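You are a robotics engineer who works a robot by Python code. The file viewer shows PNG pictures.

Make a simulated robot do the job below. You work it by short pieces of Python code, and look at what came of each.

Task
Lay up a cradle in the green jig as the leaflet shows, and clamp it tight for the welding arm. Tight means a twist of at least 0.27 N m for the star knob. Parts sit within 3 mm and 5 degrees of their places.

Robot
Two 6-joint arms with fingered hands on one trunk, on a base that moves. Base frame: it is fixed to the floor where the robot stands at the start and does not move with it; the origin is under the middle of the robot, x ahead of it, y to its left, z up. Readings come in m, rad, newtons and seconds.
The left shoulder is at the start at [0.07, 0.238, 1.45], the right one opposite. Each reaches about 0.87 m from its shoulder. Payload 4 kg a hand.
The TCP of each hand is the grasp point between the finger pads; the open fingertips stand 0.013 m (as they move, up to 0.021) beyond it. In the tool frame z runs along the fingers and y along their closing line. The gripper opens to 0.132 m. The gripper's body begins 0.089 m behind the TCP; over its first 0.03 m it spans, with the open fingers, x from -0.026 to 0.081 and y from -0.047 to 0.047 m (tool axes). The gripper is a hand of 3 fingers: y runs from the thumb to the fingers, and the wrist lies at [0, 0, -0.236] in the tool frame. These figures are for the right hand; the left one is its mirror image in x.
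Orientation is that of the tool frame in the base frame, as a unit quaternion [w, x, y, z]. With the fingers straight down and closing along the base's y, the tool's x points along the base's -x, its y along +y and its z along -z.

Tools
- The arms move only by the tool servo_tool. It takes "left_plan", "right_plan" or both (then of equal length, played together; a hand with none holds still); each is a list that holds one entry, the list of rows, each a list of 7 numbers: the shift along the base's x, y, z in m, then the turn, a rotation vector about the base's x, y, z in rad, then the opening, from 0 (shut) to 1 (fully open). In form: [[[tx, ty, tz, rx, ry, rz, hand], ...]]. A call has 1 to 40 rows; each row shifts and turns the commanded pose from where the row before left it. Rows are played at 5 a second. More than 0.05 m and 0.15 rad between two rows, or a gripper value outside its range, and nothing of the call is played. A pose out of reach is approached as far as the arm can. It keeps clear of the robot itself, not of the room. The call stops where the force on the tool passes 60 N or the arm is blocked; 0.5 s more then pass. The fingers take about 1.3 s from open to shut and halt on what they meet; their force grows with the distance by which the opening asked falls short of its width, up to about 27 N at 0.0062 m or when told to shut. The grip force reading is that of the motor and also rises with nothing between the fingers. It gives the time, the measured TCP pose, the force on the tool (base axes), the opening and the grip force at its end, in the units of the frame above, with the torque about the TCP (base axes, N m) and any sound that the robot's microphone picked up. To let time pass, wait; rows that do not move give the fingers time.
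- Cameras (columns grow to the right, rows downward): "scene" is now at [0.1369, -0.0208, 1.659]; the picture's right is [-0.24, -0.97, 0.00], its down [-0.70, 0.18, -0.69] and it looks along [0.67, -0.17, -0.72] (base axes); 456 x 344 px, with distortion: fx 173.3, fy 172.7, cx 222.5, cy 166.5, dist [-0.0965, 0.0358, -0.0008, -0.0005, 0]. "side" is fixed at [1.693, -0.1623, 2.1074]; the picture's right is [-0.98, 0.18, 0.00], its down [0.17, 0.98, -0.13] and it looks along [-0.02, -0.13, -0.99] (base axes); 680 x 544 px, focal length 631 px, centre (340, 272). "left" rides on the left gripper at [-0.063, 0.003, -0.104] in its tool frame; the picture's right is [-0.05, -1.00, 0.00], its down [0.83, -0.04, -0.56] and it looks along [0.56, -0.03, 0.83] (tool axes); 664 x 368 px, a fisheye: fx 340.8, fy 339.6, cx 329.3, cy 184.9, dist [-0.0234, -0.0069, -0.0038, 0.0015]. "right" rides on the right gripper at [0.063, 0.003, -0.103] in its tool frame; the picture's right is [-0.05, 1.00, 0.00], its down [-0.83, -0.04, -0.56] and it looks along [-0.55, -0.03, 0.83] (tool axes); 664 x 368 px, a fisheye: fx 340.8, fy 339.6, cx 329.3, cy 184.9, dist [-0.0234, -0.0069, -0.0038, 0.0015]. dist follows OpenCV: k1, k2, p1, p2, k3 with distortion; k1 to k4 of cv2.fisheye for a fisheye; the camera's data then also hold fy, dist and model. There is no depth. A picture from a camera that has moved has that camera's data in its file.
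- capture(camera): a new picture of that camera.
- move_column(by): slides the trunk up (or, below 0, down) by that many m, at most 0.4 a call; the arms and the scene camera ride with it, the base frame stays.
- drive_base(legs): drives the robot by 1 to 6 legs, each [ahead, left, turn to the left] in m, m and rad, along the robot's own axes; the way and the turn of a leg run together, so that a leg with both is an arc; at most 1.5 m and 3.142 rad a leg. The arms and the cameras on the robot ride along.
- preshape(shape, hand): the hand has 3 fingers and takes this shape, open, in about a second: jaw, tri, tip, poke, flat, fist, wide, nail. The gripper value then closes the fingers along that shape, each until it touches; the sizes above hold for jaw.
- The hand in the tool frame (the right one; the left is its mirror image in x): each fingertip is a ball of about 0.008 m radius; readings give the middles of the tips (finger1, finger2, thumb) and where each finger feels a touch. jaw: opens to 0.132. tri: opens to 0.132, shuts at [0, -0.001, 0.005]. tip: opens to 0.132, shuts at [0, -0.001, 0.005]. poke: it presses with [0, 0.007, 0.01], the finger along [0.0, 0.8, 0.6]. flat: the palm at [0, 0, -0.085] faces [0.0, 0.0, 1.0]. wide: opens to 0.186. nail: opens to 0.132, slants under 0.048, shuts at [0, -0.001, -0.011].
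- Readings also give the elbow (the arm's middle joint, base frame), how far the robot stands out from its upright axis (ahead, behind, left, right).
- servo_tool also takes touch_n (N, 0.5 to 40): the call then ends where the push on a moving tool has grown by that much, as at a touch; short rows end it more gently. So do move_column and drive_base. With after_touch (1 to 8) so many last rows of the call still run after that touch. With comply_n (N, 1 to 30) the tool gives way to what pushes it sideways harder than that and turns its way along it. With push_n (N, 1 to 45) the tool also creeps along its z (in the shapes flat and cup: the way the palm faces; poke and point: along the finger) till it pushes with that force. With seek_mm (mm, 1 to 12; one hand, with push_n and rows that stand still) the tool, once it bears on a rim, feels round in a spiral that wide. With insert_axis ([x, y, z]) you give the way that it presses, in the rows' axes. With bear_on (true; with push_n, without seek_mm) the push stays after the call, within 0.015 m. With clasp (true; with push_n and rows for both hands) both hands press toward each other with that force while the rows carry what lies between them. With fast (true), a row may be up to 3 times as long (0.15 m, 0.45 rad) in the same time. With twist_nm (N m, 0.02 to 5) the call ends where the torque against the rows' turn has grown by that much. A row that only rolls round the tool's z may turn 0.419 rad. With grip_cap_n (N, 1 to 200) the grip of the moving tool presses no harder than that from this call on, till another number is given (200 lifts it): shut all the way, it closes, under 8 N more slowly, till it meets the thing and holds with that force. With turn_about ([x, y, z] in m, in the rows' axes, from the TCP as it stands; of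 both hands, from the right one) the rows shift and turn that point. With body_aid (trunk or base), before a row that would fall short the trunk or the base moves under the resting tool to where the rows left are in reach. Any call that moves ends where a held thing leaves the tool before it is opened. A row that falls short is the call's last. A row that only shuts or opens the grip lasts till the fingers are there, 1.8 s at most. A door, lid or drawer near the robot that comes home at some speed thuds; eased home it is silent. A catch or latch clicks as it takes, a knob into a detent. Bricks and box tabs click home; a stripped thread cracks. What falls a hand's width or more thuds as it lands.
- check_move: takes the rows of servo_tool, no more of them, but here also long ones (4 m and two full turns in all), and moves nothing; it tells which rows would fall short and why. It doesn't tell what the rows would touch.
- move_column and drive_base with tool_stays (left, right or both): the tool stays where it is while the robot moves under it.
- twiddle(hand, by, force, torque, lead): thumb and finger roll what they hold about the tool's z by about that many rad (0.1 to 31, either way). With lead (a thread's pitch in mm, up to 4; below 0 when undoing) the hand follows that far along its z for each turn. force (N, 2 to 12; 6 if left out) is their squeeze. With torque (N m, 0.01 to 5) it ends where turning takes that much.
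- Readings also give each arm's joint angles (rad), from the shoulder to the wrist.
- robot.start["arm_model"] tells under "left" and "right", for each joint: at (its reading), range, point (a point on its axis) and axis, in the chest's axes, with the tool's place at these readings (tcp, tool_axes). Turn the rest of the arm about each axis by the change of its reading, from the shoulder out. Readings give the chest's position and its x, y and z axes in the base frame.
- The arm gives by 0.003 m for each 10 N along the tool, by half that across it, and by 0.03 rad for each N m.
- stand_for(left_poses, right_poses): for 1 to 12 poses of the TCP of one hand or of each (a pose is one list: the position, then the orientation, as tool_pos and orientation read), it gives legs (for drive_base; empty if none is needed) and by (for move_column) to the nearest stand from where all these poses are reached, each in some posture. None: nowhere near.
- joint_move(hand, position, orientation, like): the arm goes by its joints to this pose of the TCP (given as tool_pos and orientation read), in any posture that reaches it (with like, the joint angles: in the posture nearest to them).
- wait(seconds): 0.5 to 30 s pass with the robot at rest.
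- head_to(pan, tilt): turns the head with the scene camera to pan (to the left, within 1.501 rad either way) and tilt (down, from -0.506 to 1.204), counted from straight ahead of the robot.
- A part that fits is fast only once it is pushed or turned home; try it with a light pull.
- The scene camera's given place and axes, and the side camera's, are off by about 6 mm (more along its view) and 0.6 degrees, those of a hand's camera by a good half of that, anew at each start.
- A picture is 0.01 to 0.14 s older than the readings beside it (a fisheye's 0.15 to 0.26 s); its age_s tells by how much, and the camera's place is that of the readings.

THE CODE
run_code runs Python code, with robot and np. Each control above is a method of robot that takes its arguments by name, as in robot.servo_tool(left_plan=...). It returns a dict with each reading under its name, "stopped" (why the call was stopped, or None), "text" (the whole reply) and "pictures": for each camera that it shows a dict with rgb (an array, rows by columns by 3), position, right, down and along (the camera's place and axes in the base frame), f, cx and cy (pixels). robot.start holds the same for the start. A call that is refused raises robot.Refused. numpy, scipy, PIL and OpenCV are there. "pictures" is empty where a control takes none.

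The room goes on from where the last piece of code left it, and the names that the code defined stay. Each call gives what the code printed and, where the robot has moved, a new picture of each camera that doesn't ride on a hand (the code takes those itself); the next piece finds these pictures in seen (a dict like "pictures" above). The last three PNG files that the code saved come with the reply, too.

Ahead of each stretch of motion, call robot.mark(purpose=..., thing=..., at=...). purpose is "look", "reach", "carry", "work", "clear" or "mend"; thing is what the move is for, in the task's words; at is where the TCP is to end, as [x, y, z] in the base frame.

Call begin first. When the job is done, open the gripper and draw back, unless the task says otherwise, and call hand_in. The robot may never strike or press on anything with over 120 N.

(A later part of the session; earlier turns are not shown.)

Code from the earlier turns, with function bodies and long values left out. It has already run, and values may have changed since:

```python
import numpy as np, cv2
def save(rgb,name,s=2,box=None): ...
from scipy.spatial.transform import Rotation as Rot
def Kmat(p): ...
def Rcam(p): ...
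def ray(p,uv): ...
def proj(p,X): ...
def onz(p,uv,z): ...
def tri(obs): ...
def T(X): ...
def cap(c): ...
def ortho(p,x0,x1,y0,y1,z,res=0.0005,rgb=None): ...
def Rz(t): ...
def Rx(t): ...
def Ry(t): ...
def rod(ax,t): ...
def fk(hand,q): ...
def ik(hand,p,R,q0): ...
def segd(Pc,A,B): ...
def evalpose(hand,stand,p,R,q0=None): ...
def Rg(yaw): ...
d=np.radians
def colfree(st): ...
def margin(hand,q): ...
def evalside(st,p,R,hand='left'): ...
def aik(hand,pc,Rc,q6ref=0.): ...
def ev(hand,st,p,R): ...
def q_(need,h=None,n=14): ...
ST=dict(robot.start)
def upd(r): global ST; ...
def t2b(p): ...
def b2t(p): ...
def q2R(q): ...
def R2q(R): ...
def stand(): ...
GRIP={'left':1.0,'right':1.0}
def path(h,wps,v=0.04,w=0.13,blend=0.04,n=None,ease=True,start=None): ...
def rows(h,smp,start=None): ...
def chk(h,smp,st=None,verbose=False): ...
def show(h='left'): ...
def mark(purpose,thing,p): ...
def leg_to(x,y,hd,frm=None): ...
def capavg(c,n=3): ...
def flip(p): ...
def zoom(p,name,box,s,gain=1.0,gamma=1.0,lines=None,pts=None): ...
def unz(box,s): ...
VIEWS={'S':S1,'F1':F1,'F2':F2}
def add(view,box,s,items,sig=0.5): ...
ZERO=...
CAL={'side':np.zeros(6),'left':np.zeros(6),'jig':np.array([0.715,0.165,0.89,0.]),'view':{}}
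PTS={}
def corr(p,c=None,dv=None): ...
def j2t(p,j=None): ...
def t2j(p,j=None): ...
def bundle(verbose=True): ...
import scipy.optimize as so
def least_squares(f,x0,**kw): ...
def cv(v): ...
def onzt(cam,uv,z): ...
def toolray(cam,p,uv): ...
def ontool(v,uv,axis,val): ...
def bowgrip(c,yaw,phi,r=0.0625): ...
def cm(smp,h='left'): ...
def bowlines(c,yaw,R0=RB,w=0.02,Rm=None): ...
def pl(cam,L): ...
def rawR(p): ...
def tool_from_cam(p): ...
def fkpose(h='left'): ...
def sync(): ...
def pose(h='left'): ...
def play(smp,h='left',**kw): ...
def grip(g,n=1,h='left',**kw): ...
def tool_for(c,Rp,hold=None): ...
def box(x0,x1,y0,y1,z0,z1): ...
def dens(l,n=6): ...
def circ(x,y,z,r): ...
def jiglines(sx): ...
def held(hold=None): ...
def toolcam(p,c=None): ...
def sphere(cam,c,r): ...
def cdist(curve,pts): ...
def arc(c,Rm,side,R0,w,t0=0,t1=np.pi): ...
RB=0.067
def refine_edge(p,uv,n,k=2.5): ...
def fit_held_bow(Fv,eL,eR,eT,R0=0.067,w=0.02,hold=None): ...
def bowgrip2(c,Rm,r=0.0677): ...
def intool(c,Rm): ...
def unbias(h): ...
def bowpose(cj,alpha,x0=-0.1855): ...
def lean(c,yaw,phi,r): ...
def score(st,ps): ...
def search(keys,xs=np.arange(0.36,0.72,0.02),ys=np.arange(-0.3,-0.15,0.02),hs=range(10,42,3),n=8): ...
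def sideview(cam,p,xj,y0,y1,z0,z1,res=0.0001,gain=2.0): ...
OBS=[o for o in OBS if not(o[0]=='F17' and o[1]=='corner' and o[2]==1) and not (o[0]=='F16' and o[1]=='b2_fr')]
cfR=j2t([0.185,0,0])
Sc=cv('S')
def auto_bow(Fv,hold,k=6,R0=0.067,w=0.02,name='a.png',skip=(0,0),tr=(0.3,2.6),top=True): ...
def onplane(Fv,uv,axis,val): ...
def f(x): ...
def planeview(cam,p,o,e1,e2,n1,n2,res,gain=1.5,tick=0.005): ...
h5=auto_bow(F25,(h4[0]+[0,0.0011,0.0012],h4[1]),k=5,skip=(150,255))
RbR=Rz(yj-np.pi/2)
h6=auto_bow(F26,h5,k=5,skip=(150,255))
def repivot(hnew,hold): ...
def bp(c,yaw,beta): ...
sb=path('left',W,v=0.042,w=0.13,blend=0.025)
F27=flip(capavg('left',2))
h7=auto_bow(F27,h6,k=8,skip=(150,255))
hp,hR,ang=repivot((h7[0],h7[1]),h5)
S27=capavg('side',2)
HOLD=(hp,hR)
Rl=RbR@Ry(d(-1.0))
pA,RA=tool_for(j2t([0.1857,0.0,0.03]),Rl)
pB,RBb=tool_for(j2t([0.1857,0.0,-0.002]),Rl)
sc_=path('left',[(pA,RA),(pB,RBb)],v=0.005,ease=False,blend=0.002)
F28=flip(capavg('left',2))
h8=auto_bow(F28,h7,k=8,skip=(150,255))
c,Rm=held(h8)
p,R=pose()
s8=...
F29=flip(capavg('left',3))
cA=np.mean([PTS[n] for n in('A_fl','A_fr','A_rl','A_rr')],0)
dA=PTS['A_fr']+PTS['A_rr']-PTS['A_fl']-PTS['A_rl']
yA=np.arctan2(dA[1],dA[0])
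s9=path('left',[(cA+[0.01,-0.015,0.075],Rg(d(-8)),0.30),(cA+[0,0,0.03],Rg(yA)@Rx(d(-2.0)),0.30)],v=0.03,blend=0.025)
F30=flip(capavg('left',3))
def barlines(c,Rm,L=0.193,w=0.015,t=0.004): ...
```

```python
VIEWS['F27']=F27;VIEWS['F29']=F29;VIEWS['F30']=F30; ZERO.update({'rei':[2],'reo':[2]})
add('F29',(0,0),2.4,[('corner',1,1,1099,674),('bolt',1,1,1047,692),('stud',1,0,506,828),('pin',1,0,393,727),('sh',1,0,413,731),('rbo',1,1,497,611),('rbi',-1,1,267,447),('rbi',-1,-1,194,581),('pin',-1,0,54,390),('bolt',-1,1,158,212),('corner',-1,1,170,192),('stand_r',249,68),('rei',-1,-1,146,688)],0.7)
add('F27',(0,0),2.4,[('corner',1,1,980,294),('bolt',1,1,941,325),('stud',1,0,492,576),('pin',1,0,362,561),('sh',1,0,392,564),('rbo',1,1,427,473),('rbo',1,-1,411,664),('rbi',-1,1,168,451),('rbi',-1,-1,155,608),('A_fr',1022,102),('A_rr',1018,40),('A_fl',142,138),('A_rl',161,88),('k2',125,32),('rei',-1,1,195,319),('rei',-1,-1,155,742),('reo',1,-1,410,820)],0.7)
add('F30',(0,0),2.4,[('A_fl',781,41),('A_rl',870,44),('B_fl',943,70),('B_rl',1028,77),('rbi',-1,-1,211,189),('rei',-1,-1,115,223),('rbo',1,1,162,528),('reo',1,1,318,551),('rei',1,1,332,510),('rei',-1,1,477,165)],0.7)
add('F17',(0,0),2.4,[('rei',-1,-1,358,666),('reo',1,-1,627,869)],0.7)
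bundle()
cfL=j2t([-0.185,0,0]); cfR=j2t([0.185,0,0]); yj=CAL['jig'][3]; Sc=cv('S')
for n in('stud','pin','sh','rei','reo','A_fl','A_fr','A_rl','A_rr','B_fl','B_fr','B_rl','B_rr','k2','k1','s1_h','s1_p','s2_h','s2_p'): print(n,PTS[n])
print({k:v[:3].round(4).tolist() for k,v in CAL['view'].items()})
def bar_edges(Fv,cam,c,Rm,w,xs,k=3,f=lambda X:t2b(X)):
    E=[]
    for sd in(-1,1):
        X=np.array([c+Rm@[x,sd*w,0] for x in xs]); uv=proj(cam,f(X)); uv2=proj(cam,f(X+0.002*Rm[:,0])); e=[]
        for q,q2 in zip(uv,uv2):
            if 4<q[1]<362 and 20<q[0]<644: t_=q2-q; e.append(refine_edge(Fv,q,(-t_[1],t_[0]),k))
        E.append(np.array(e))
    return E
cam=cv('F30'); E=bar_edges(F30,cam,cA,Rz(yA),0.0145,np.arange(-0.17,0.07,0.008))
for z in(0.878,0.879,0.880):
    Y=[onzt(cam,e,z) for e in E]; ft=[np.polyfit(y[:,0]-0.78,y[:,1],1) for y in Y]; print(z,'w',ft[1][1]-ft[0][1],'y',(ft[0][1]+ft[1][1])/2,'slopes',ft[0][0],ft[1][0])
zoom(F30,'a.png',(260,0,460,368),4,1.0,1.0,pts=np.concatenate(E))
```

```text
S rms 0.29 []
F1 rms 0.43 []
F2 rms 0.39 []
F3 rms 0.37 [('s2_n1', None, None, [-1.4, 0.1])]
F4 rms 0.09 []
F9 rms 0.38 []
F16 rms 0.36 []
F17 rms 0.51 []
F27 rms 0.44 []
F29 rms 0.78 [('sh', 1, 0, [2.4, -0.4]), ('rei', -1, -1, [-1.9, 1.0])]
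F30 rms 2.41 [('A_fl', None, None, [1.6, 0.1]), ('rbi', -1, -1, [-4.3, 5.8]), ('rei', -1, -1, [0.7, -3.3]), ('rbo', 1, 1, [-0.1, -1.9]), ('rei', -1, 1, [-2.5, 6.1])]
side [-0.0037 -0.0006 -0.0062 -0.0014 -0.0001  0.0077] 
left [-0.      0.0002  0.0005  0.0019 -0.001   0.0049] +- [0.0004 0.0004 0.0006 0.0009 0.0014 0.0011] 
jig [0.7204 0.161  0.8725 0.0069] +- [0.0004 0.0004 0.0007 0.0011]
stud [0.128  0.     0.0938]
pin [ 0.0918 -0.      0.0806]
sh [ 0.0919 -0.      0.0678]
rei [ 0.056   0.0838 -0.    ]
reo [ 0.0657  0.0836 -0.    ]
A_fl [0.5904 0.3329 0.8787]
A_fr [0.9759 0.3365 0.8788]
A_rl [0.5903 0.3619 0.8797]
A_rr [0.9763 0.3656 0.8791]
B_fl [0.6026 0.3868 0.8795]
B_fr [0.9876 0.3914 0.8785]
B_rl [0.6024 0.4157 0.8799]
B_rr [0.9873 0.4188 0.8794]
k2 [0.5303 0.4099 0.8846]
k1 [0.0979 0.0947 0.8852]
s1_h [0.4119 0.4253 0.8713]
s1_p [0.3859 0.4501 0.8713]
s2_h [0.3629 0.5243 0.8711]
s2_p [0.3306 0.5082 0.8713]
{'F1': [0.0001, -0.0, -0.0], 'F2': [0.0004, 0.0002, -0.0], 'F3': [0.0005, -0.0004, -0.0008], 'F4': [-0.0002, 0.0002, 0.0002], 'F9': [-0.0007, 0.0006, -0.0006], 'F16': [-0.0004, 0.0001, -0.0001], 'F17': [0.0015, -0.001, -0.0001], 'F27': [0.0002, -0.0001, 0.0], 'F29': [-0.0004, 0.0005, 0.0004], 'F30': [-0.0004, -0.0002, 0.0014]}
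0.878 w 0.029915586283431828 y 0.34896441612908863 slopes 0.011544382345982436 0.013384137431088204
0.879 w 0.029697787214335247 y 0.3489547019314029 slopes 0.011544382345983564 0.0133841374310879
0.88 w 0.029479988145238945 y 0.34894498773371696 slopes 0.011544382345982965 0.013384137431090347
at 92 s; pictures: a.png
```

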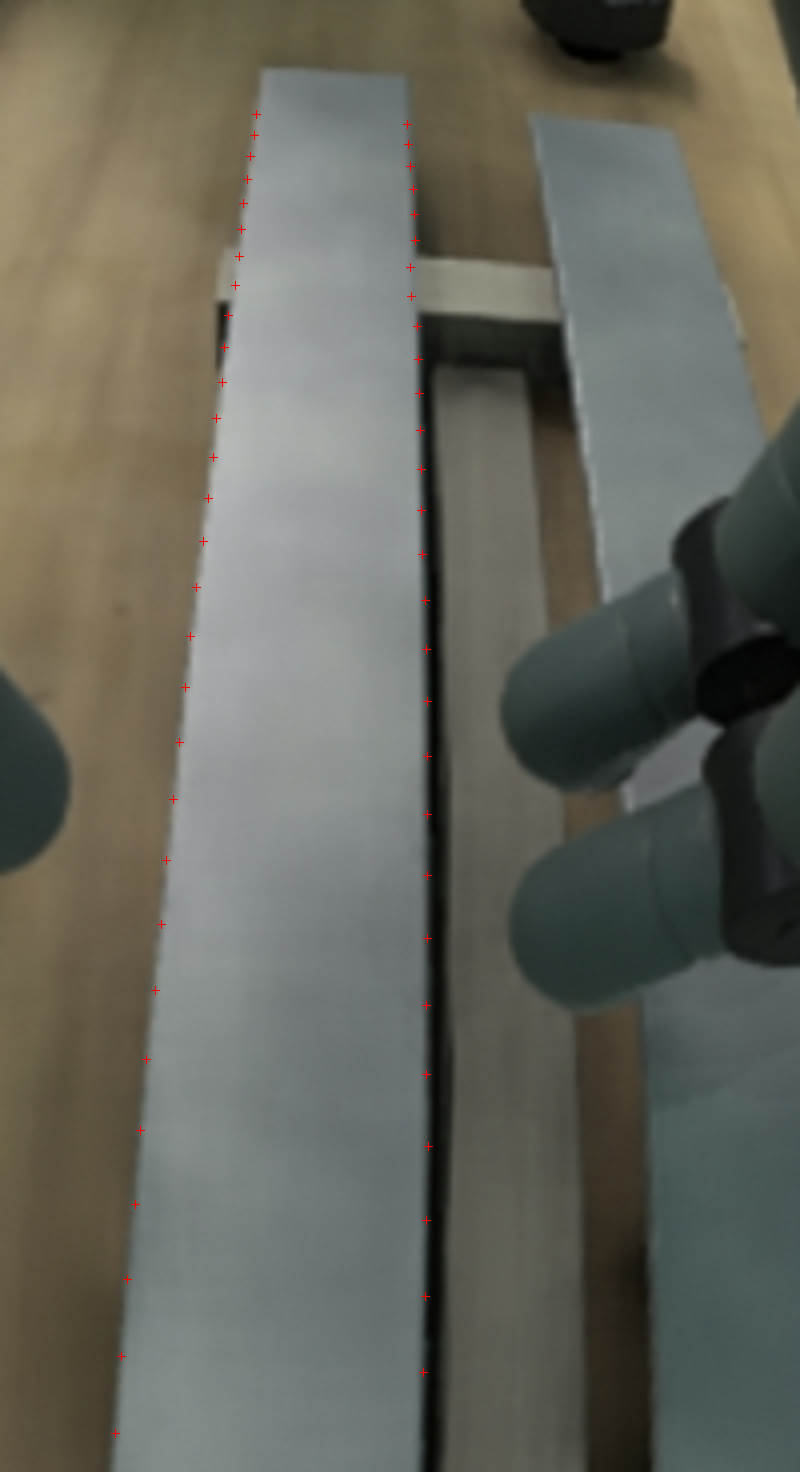

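```python
OBS=[o for o in OBS if not(o[0]=='F30' and o[1] in('rbi','rei') and o[2]==-1) and not(o[0]=='F29' and o[1] in('sh','rei'))]
bundle()
cfL=j2t([-0.185,0,0]); cfR=j2t([0.185,0,0]); yj=CAL['jig'][3]; Sc=cv('S')
cA=np.mean([PTS[n] for n in('A_fl','A_fr','A_rl','A_rr')],0); print(cA,np.linalg.norm(PTS['A_fr']+PTS['A_rr']-PTS['A_fl']-PTS['A_rl'])/2,np.linalg.norm(PTS['B_fr']+PTS['B_rr']-PTS['B_fl']-PTS['B_rl'])/2)
def auto_bar(Fv,hold,k=4,name='a.png',w=0.015,skip=(0,0),fixpitch=False,xr=(-0.17,0.07)):
    """hold: centre of the top face and axes in the tool frame; fits y, z, yaw, pitch"""
    tc=toolcam(Fv); hp,hR=hold; xs=np.arange(xr[0],xr[1],0.006)
    for kk in(k,2):
        E=bar_edges(Fv,tc,hp,hR,w,xs,kk,f=lambda X:X); E=[e[(e[:,1]<skip[0])|(e[:,1]>skip[1])] for e in E]
        def up(x): return hp+hR@[0,x[0],x[1]],hR@Rot.from_rotvec([0,x[2],x[3]]).as_matrix()
        def f(x):
            c,Rm=up(x); xx=np.linspace(xr[0]-0.03,xr[1]+0.03,50)
            return np.concatenate([cdist(proj(tc,np.array([c+Rm@[t,sd*w,0] for t in xx])),E[i]) for i,sd in enumerate((-1,1))]+[[x[2]/(0.001 if fixpitch else 0.02)]])
        s=so.least_squares(f,np.zeros(4),x_scale=[.001,.001,.01,.01],loss='soft_l1',f_scale=0.4); hp,hR=up(s.x)
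    print('top centre in tool',hp,'long axis',hR[:,0],'rms',np.sqrt((s.fun**2).mean()).round(2))
    zoom(Fv,name,(130,0,530,368),3.2,1.1,0.95,lines=[proj(tc,barlines(hp,hR)[1])],pts=np.concatenate(E))
    return hp,hR
h0=intool(cA,Rz(0.009)); print(h0[0]); h1=auto_bar(F30,h0,fixpitch=True)
```

```text
S rms 0.28 []
F1 rms 0.46 [('rbi', 1, 1, [-1.3, 0.4])]
F2 rms 0.38 []
F3 rms 0.36 [('s2_n1', None, None, [-1.4, 0.2])]
F4 rms 0.09 []
F9 rms 0.37 []
F16 rms 0.35 []
F17 rms 0.50 []
F27 rms 0.46 []
F29 rms 0.46 []
F30 rms 0.58 []
side [-0.0033 -0.0006 -0.0059 -0.0013  0.      0.0075] 
left [-0.0002  0.0004  0.0006  0.0016 -0.0002  0.0053] +- [0.0004 0.0004 0.0006 0.0009 0.0014 0.0011] 
jig [0.7207 0.161  0.8726 0.0068] +- [0.0004 0.0004 0.0007 0.0011]
[0.7835 0.3494 0.8792] 0.38590931178089594 0.38500546147663073
[-0.0022 -0.0002  0.0322]
top centre in tool [-0.0022  0.      0.0357] long axis [-1.      0.0052 -0.0009] rms 0.3
at 92 s; pictures: a.png
```

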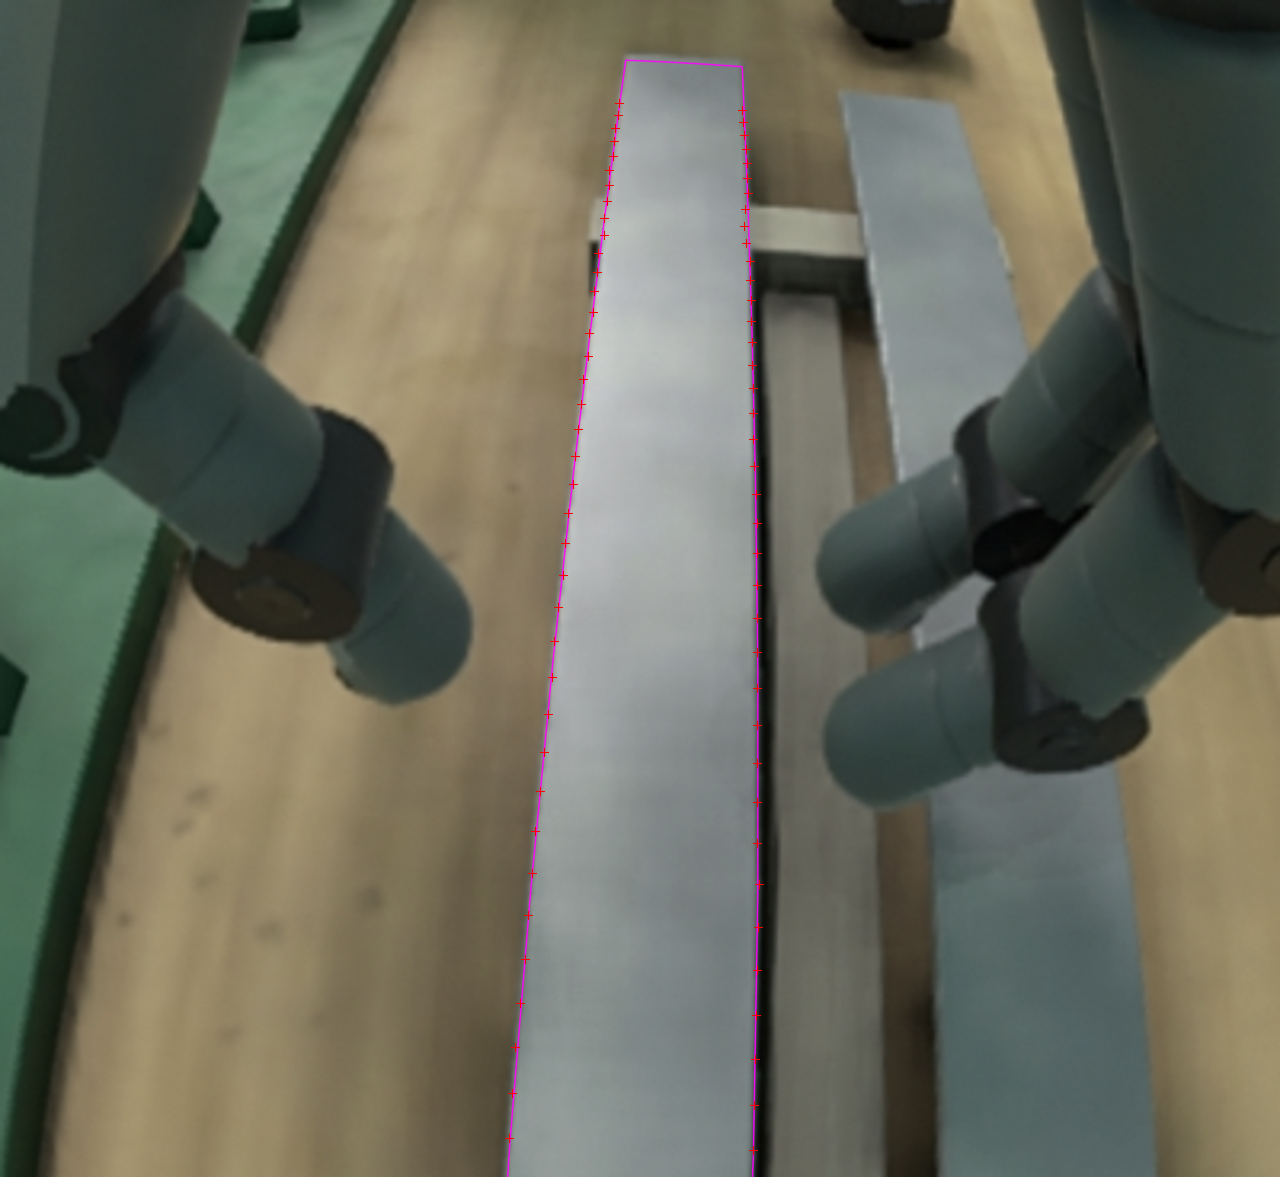

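```python
import inspect
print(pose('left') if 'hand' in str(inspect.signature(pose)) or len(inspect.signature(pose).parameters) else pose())
print(h1, HOLD, GRIP)
```

```text
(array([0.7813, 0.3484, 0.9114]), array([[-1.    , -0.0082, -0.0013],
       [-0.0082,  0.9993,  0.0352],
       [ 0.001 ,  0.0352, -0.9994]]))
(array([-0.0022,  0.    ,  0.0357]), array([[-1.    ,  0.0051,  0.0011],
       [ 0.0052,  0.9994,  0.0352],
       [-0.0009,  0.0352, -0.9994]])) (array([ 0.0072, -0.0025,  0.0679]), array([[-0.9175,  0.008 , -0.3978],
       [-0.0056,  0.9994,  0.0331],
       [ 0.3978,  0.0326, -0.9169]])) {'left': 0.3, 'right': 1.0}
at 92 s; pictures: none, as the robot has not moved
```

```python
S=capavg('side',3); zoom(S,'a.png',(0,100,680,544),2,1.3,0.9)
Fv=flip(capavg('left',3)); zoom(Fv,'b.png',(0,0,664,368),2,1.2,0.9)
Sn=cap('scene'); zoom(Sn,'c.png',(0,0,456,344),2.5,1.2,0.9)
```

```text
at 92 s; pictures: a.png, b.png, c.png
```

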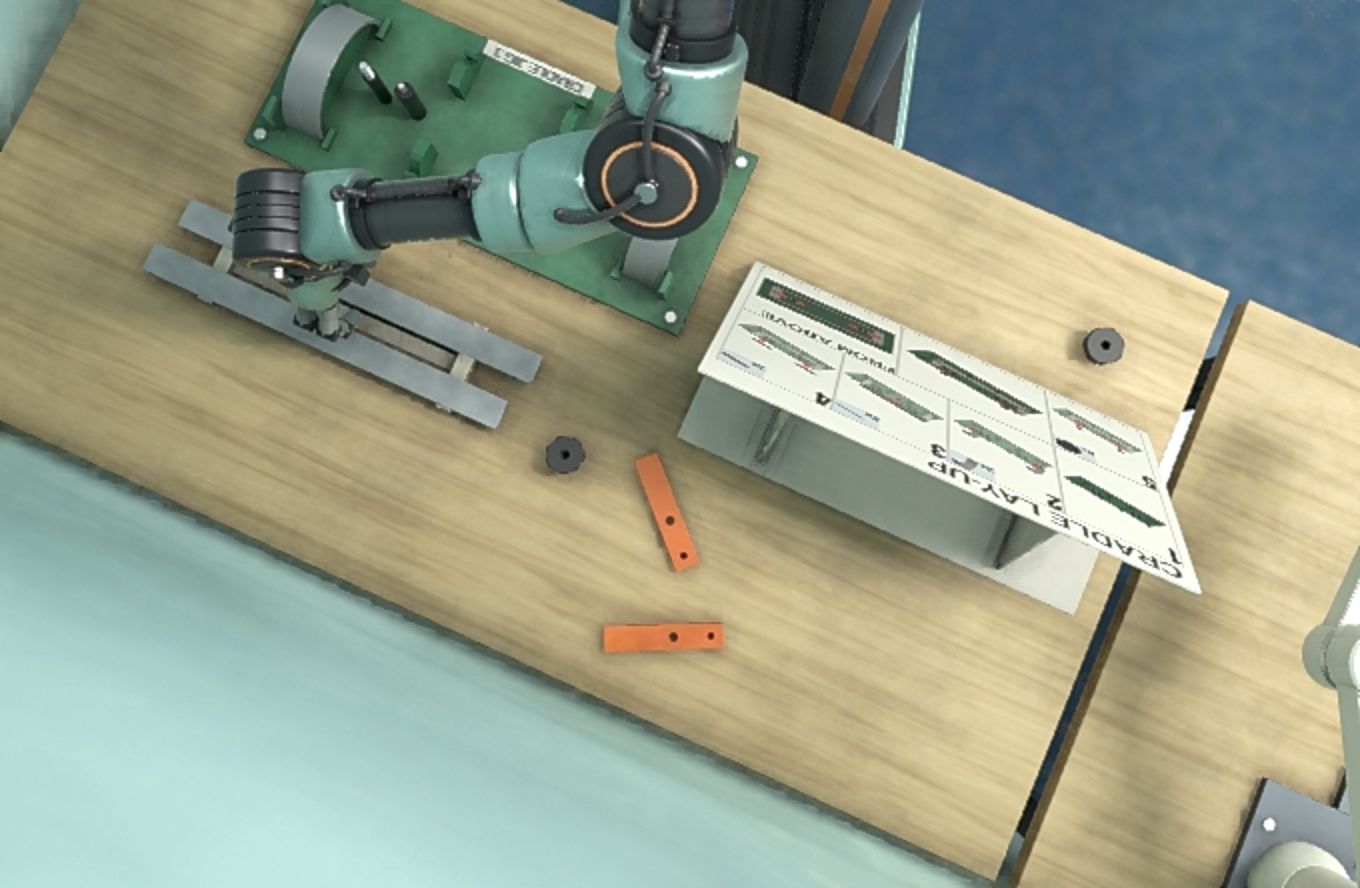

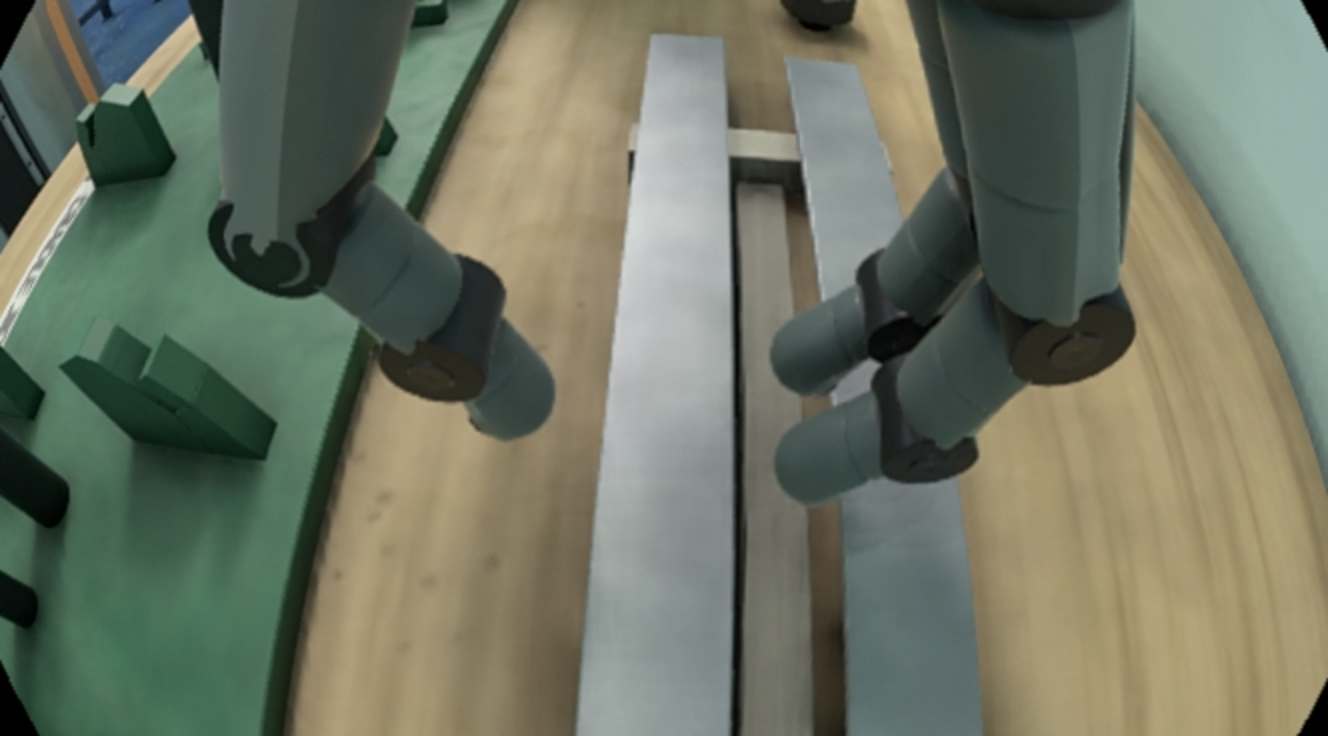

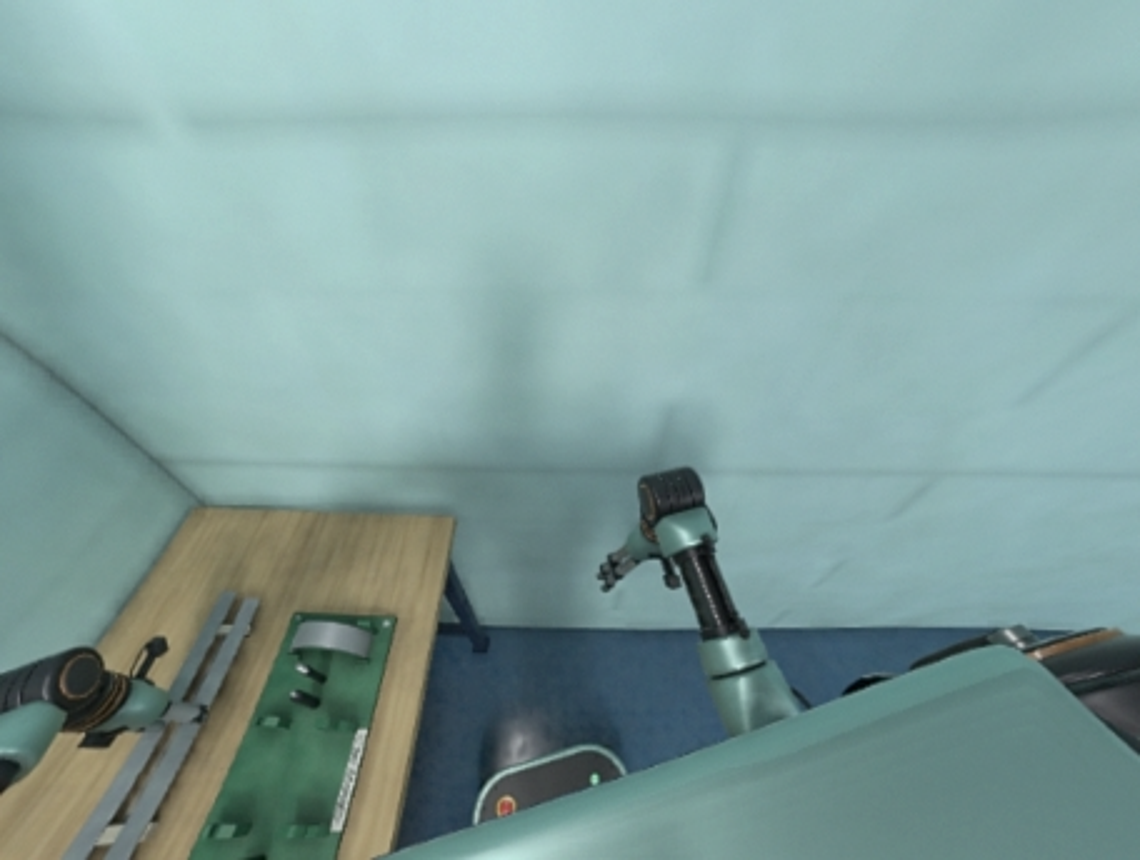

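```python
ST.pop('pictures',None); ST.pop('arm_model',None)
```

```text
at 92 s; pictures: none, as the robot has not moved
```

```python
p,R=pose()
pt=p+R@[-0.002,0,0.0308]
mark('reach','front bar',pt)
smp=path('left',[(pt,R,0.30)],v=0.012)
chk('left',smp); r=play(smp)
F31=flip(capavg('left',3))
p2,R2=pose()
h2=(R2.T@(p+R@h1[0]-p2),R2.T@R@h1[1]); print('pred',h2[0])
h2=auto_bar(F31,h2,k=5)
print([l for l in r['text'].split('\n') if 'touch' in l.lower()])
```

```text
left rows 5 min margin 0.74 min leaflet clearance 0.114 q6 1.06 1.13 max dq 0.04
t 93.5 stop: None | p [0.7838 0.3488 0.8812] rpy [2.04 0.11 0.48] F [ 0.23   -0.6907  2.8   ] T [ 0.05   -0.0022  0.03  ] gap 0.0379 grip 0.0 zc 1.489
   err to aim mm [ 0.5 -0.8  0.5] deg [0.03 0.05 0.01] | reading-cam [0.  0.1 0.2]
    ['left_touch: [[-0.0128, 0.0386, 0.0031], [0.0106, 0.0389, 0.0034], -]']
pred [0.0003 0.0008 0.0055]
top centre in tool [ 0.0003 -0.0005  0.0032] long axis [-1.     -0.0016 -0.0036] rms 0.25
['left_touch: [[-0.0128, 0.0386, 0.0031], [0.0106, 0.0389, 0.0034], -]']
at 93 s; pictures: scene, side, a.png
```

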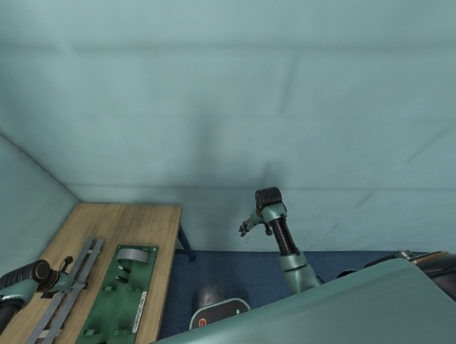

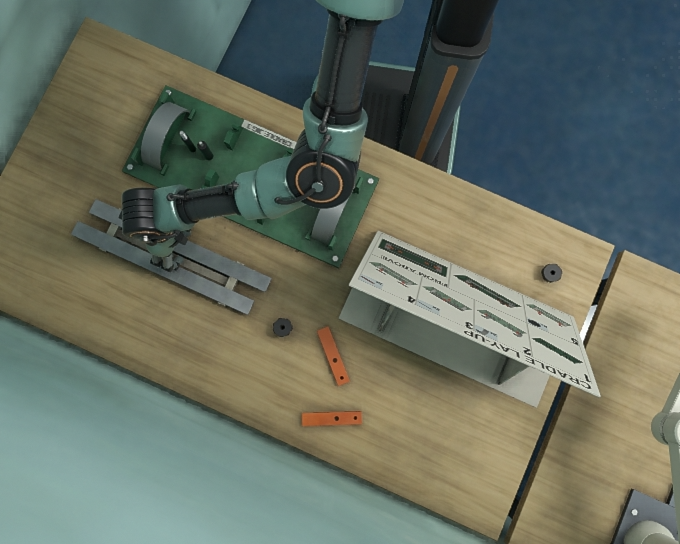

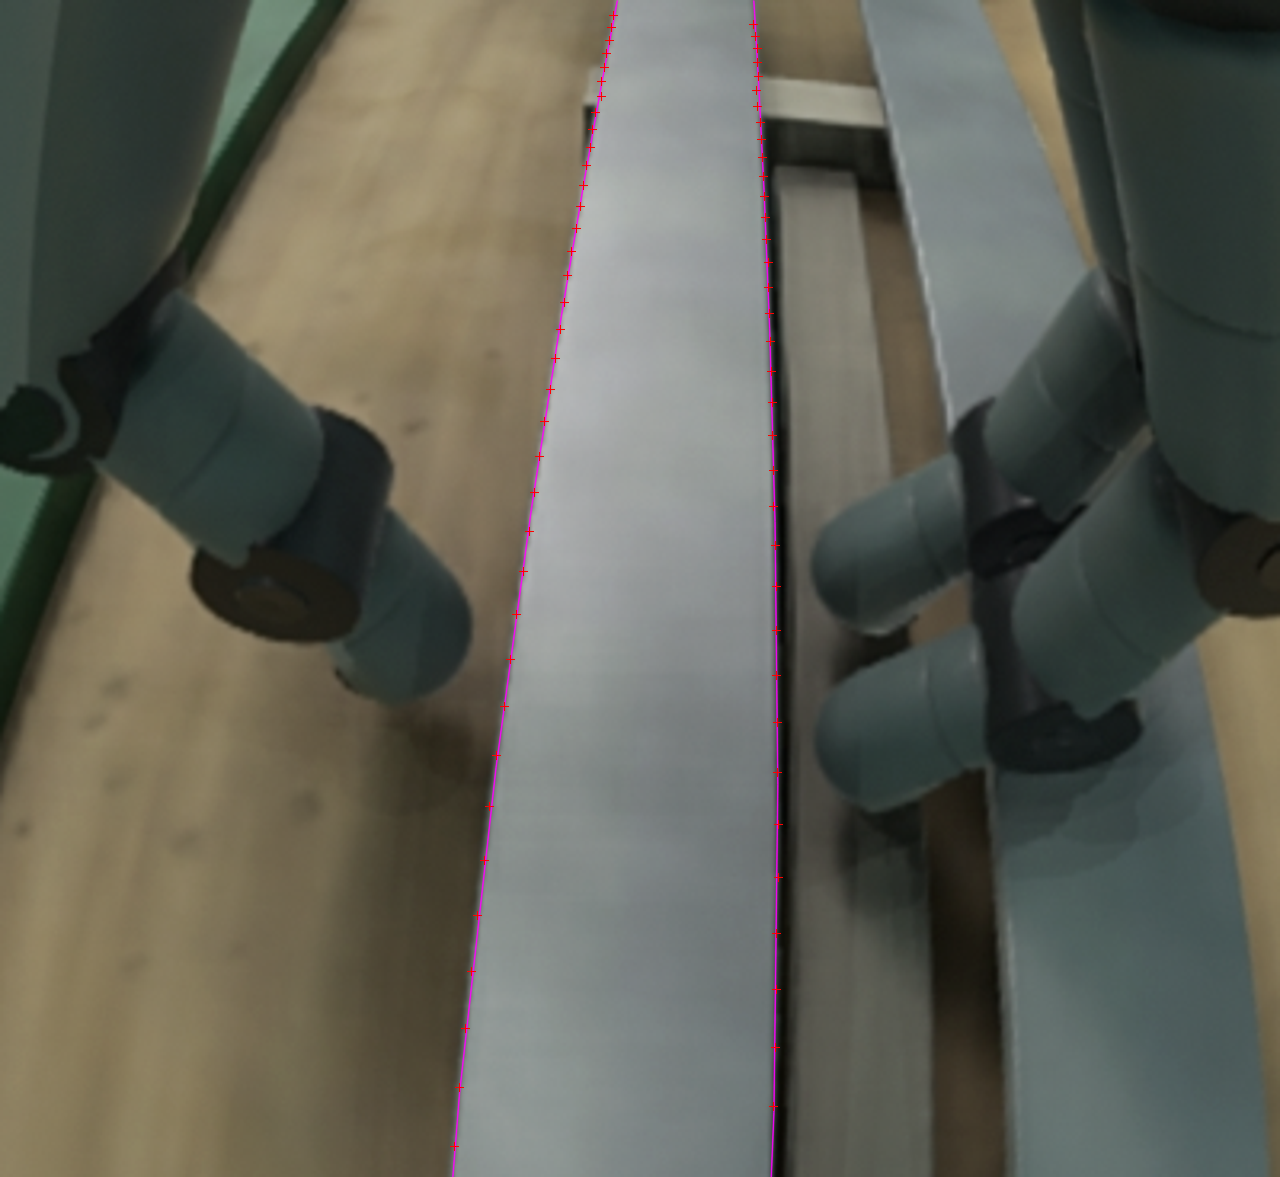

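```python
print(ST['left_fingertips'])
r=upd(robot.servo_tool(left_plan=[[[0,0,0.0004,0,0,0,0.22],[0,0,0,0,0,0,0.1]]],grip_cap_n=22)); GRIP['left']=0.1; sync(); show()
print(ST['left_fingertips'],[l for l in r['text'].split('\n') if 'touch' in l.lower()])
F32=flip(capavg('left',3))
h3=auto_bar(F32,h2,k=4,skip=(140,250))
```

```text
[[-0.0123, 0.0272, 0.0048], [0.0126, 0.0275, 0.0047], [0.0001, -0.0296, 0.0049]]
t 94.7 stop: None | p [0.7827 0.3501 0.88  ] rpy [2.05 0.17 0.41] F [-0.1432  0.3866  0.3   ] T [-0.0113  0.0165  0.04  ] gap 0.0295 grip 21.8 zc 1.4884
[[-0.0124, 0.0211, 0.0048], [0.0123, 0.0206, 0.0038], [0.0003, -0.0203, 0.0034]] ['left_touch: [[-0.0105, 0.0151, 0.0046], [0.0128, 0.0166, 0.0035], [0.0, -0.0143, 0.0032]]']
top centre in tool [0.0003 0.0003 0.0018] long axis [-1.     -0.0033 -0.0031] rms 0.28
at 95 s; pictures: scene, side, a.png
```

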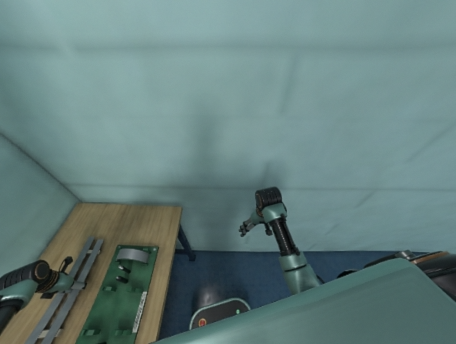

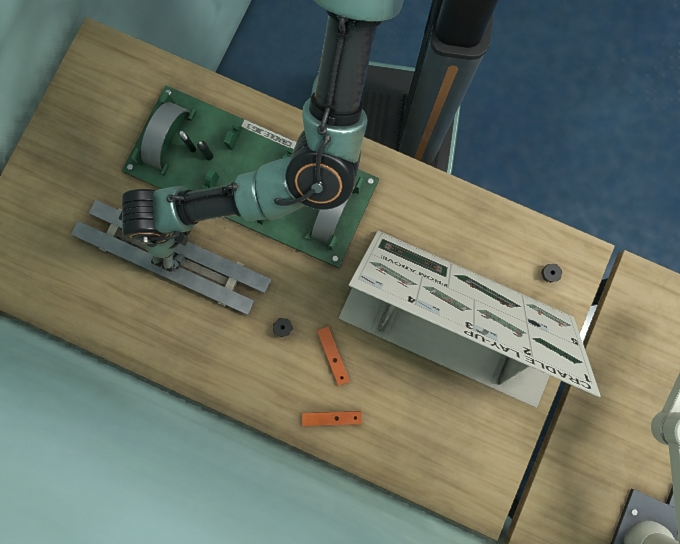

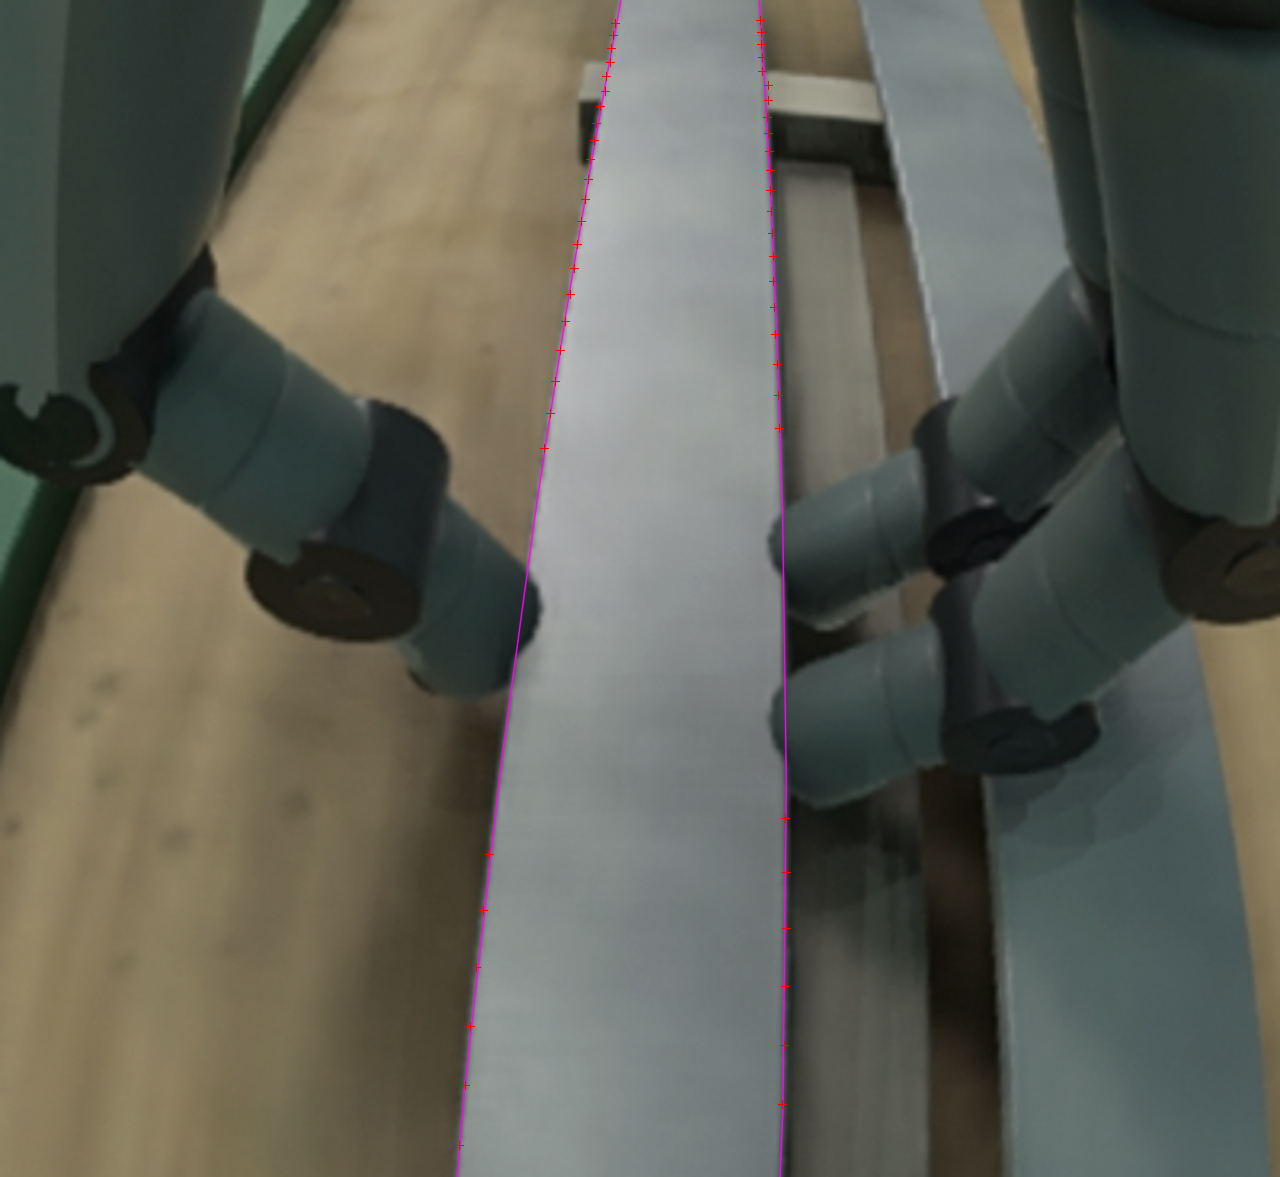

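```python
yj=CAL['jig'][3]
def slot(sy,n,t,x=0.0,th=0.004):
    """top-face centre and axes of a bar whose mid-plane centre is at (n,t) on side sy"""
    nv=np.array([0,sy*np.sin(d(60)),0.5]); tv=np.array([0,-sy*0.5,np.sin(d(60))])
    return j2t(np.array([x,0,0])+nv*(n+th/2)+tv*t), Rz(yj)@Rx(-sy*d(60))
HOLD=h3
cF,RF=slot(1,0.069,0.0004); pF,RtF=tool_for(cF,RF); print(pF)
p,R=pose()
mark('carry','front bar',pF)
smp=path('left',[(p+[-0.002,0,0.028],R,0.1)],v=0.014)
r=play(smp)
F33=flip(capavg('left',3))
h4=auto_bar(F33,h3,k=4,skip=(140,250))
```

```text
[0.7206 0.2237 0.9096]
t 96.2 stop: None | p [0.7802 0.3509 0.9069] rpy [2.01 0.15 0.49] F [ 0.3866  0.1432 -3.    ] T [-0.0061  0.0443  0.04  ] gap 0.0286 grip 21.9 zc 1.4884
   err to aim mm [-0.5  0.8 -1.1] deg [-0.04 -0.03  0.08] | reading-cam [ 0.4 -2.1  1.8]
    ['left_touch: [[-0.0111, 0.0145, 0.0052], [0.0114, 0.0162, 0.0042], [-0.0002, -0.014, 0.0028]]']
top centre in tool [0.0003 0.0002 0.0034] long axis [-0.9999 -0.0034  0.0122] rms 0.2
at 96 s; pictures: scene, side, a.png
```

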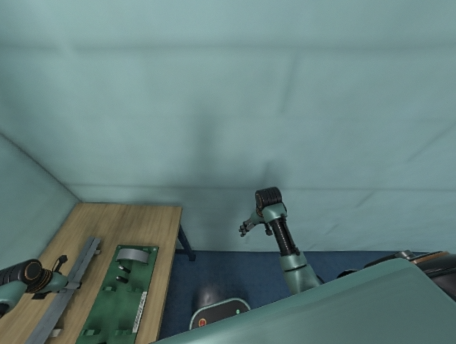

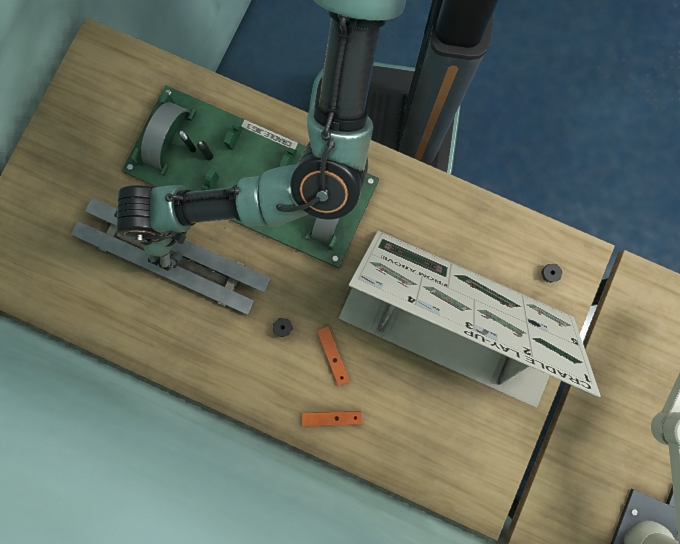

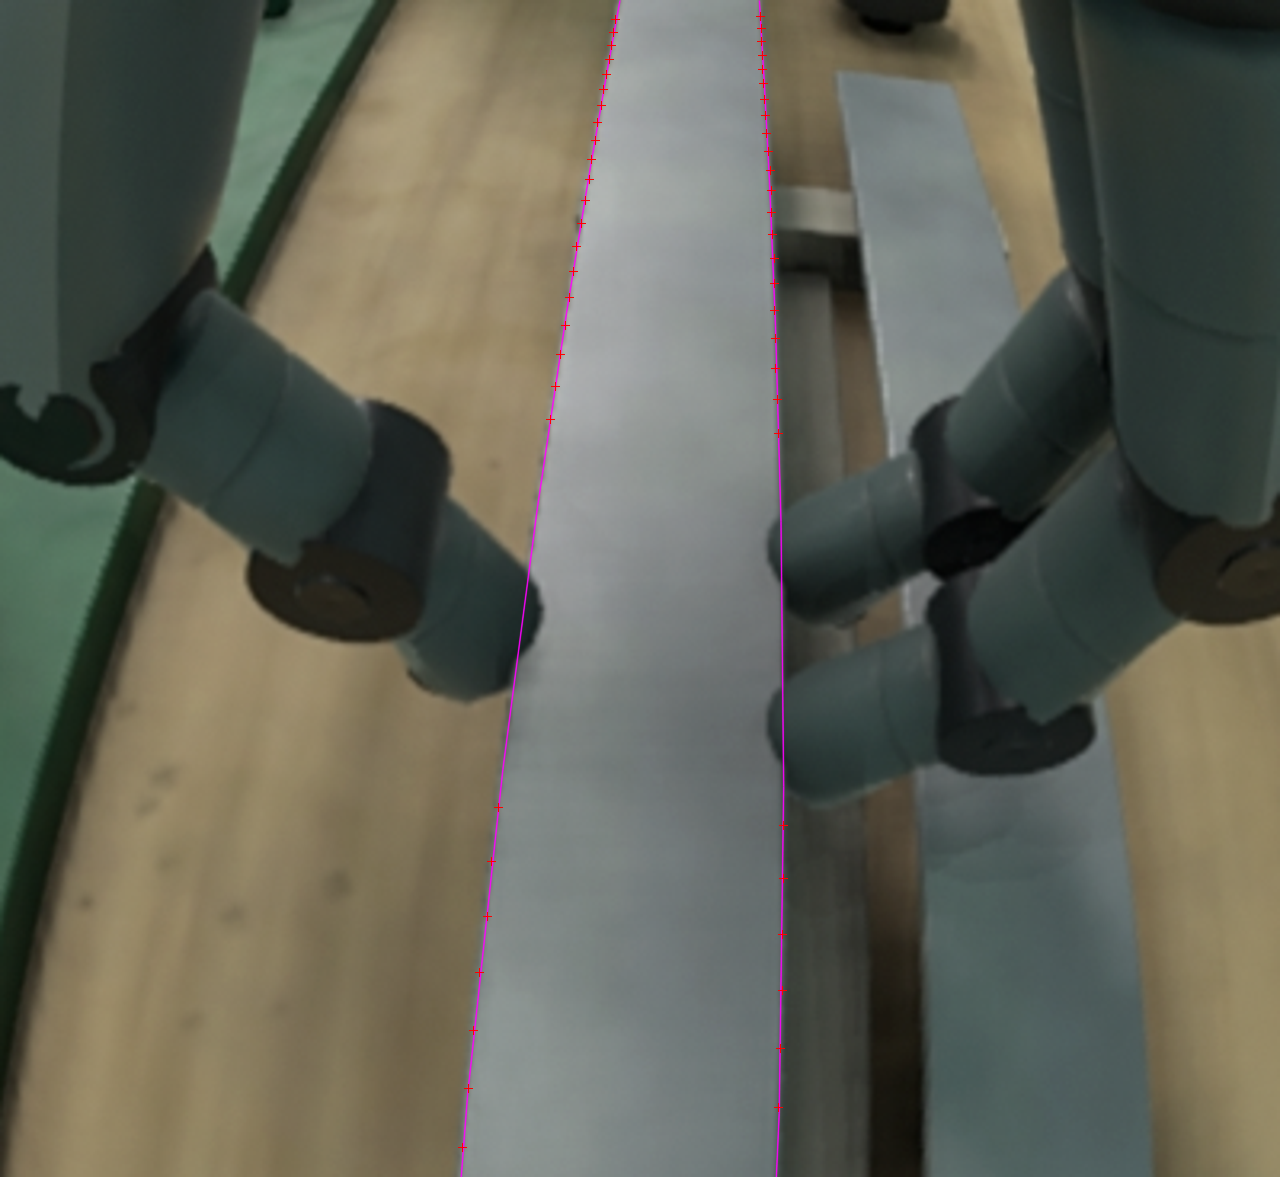

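```python
print(ST['left_fingertips'],ST['left_touch'])
# compare the two pictures
a=F32['rgb'].astype(float).mean(2); b=F33['rgb'].astype(float).mean(2)
im=np.stack([a,b,b],-1); zoom(dict(rgb=np.clip(im,0,255).astype(np.uint8)),'b.png',(220,120,460,290),5.5,1.3,0.9)
hh=auto_bar(F32,h3,k=3,skip=(140,250),name='c.png',xr=(-0.12,0.05)); hh=auto_bar(F33,h4,k=3,skip=(140,250),name='c.png',xr=(-0.12,0.05))
for F in (F32,F33):
    E=bar_edges(F,toolcam(F),h3[0],h3[1],0.015,np.array([-0.16,-0.12,-0.08,-0.05,-0.035,0.025,0.035,0.045]),3,f=lambda X:X)
    print(np.round(E[0][:,0],2),np.round(E[1][:,0],2),np.round(E[1][:,0]-E[0][:,0],2))
```

```text
[[-0.0124, 0.0211, 0.0048], [0.0123, 0.0206, 0.0038], [0.0003, -0.0203, 0.0034]] [[-0.0111, 0.0145, 0.0052], [0.0114, 0.0162, 0.0042], [-0.0002, -0.014, 0.0028]]
top centre in tool [0.0003 0.0003 0.0017] long axis [-1.     -0.0031 -0.0067] rms 0.31
top centre in tool [0.0003 0.0002 0.0033] long axis [-0.9999 -0.0035  0.0109] rms 0.23
[318.98 312.58 306.2  302.73 283.65 280.13 276.83] [369.49 370.58 371.88 372.99 375.29 375.03 374.92] [50.51 58.   65.69 70.26 91.64 94.9  98.09]
[318.81 312.51 306.22 302.8  284.25 281.33 277.66] [368.21 370.64 371.76 372.6  374.21 374.33 373.81] [49.4  58.13 65.54 69.8  89.96 93.   96.14]
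at 96 s; pictures: b.png, c.png
```

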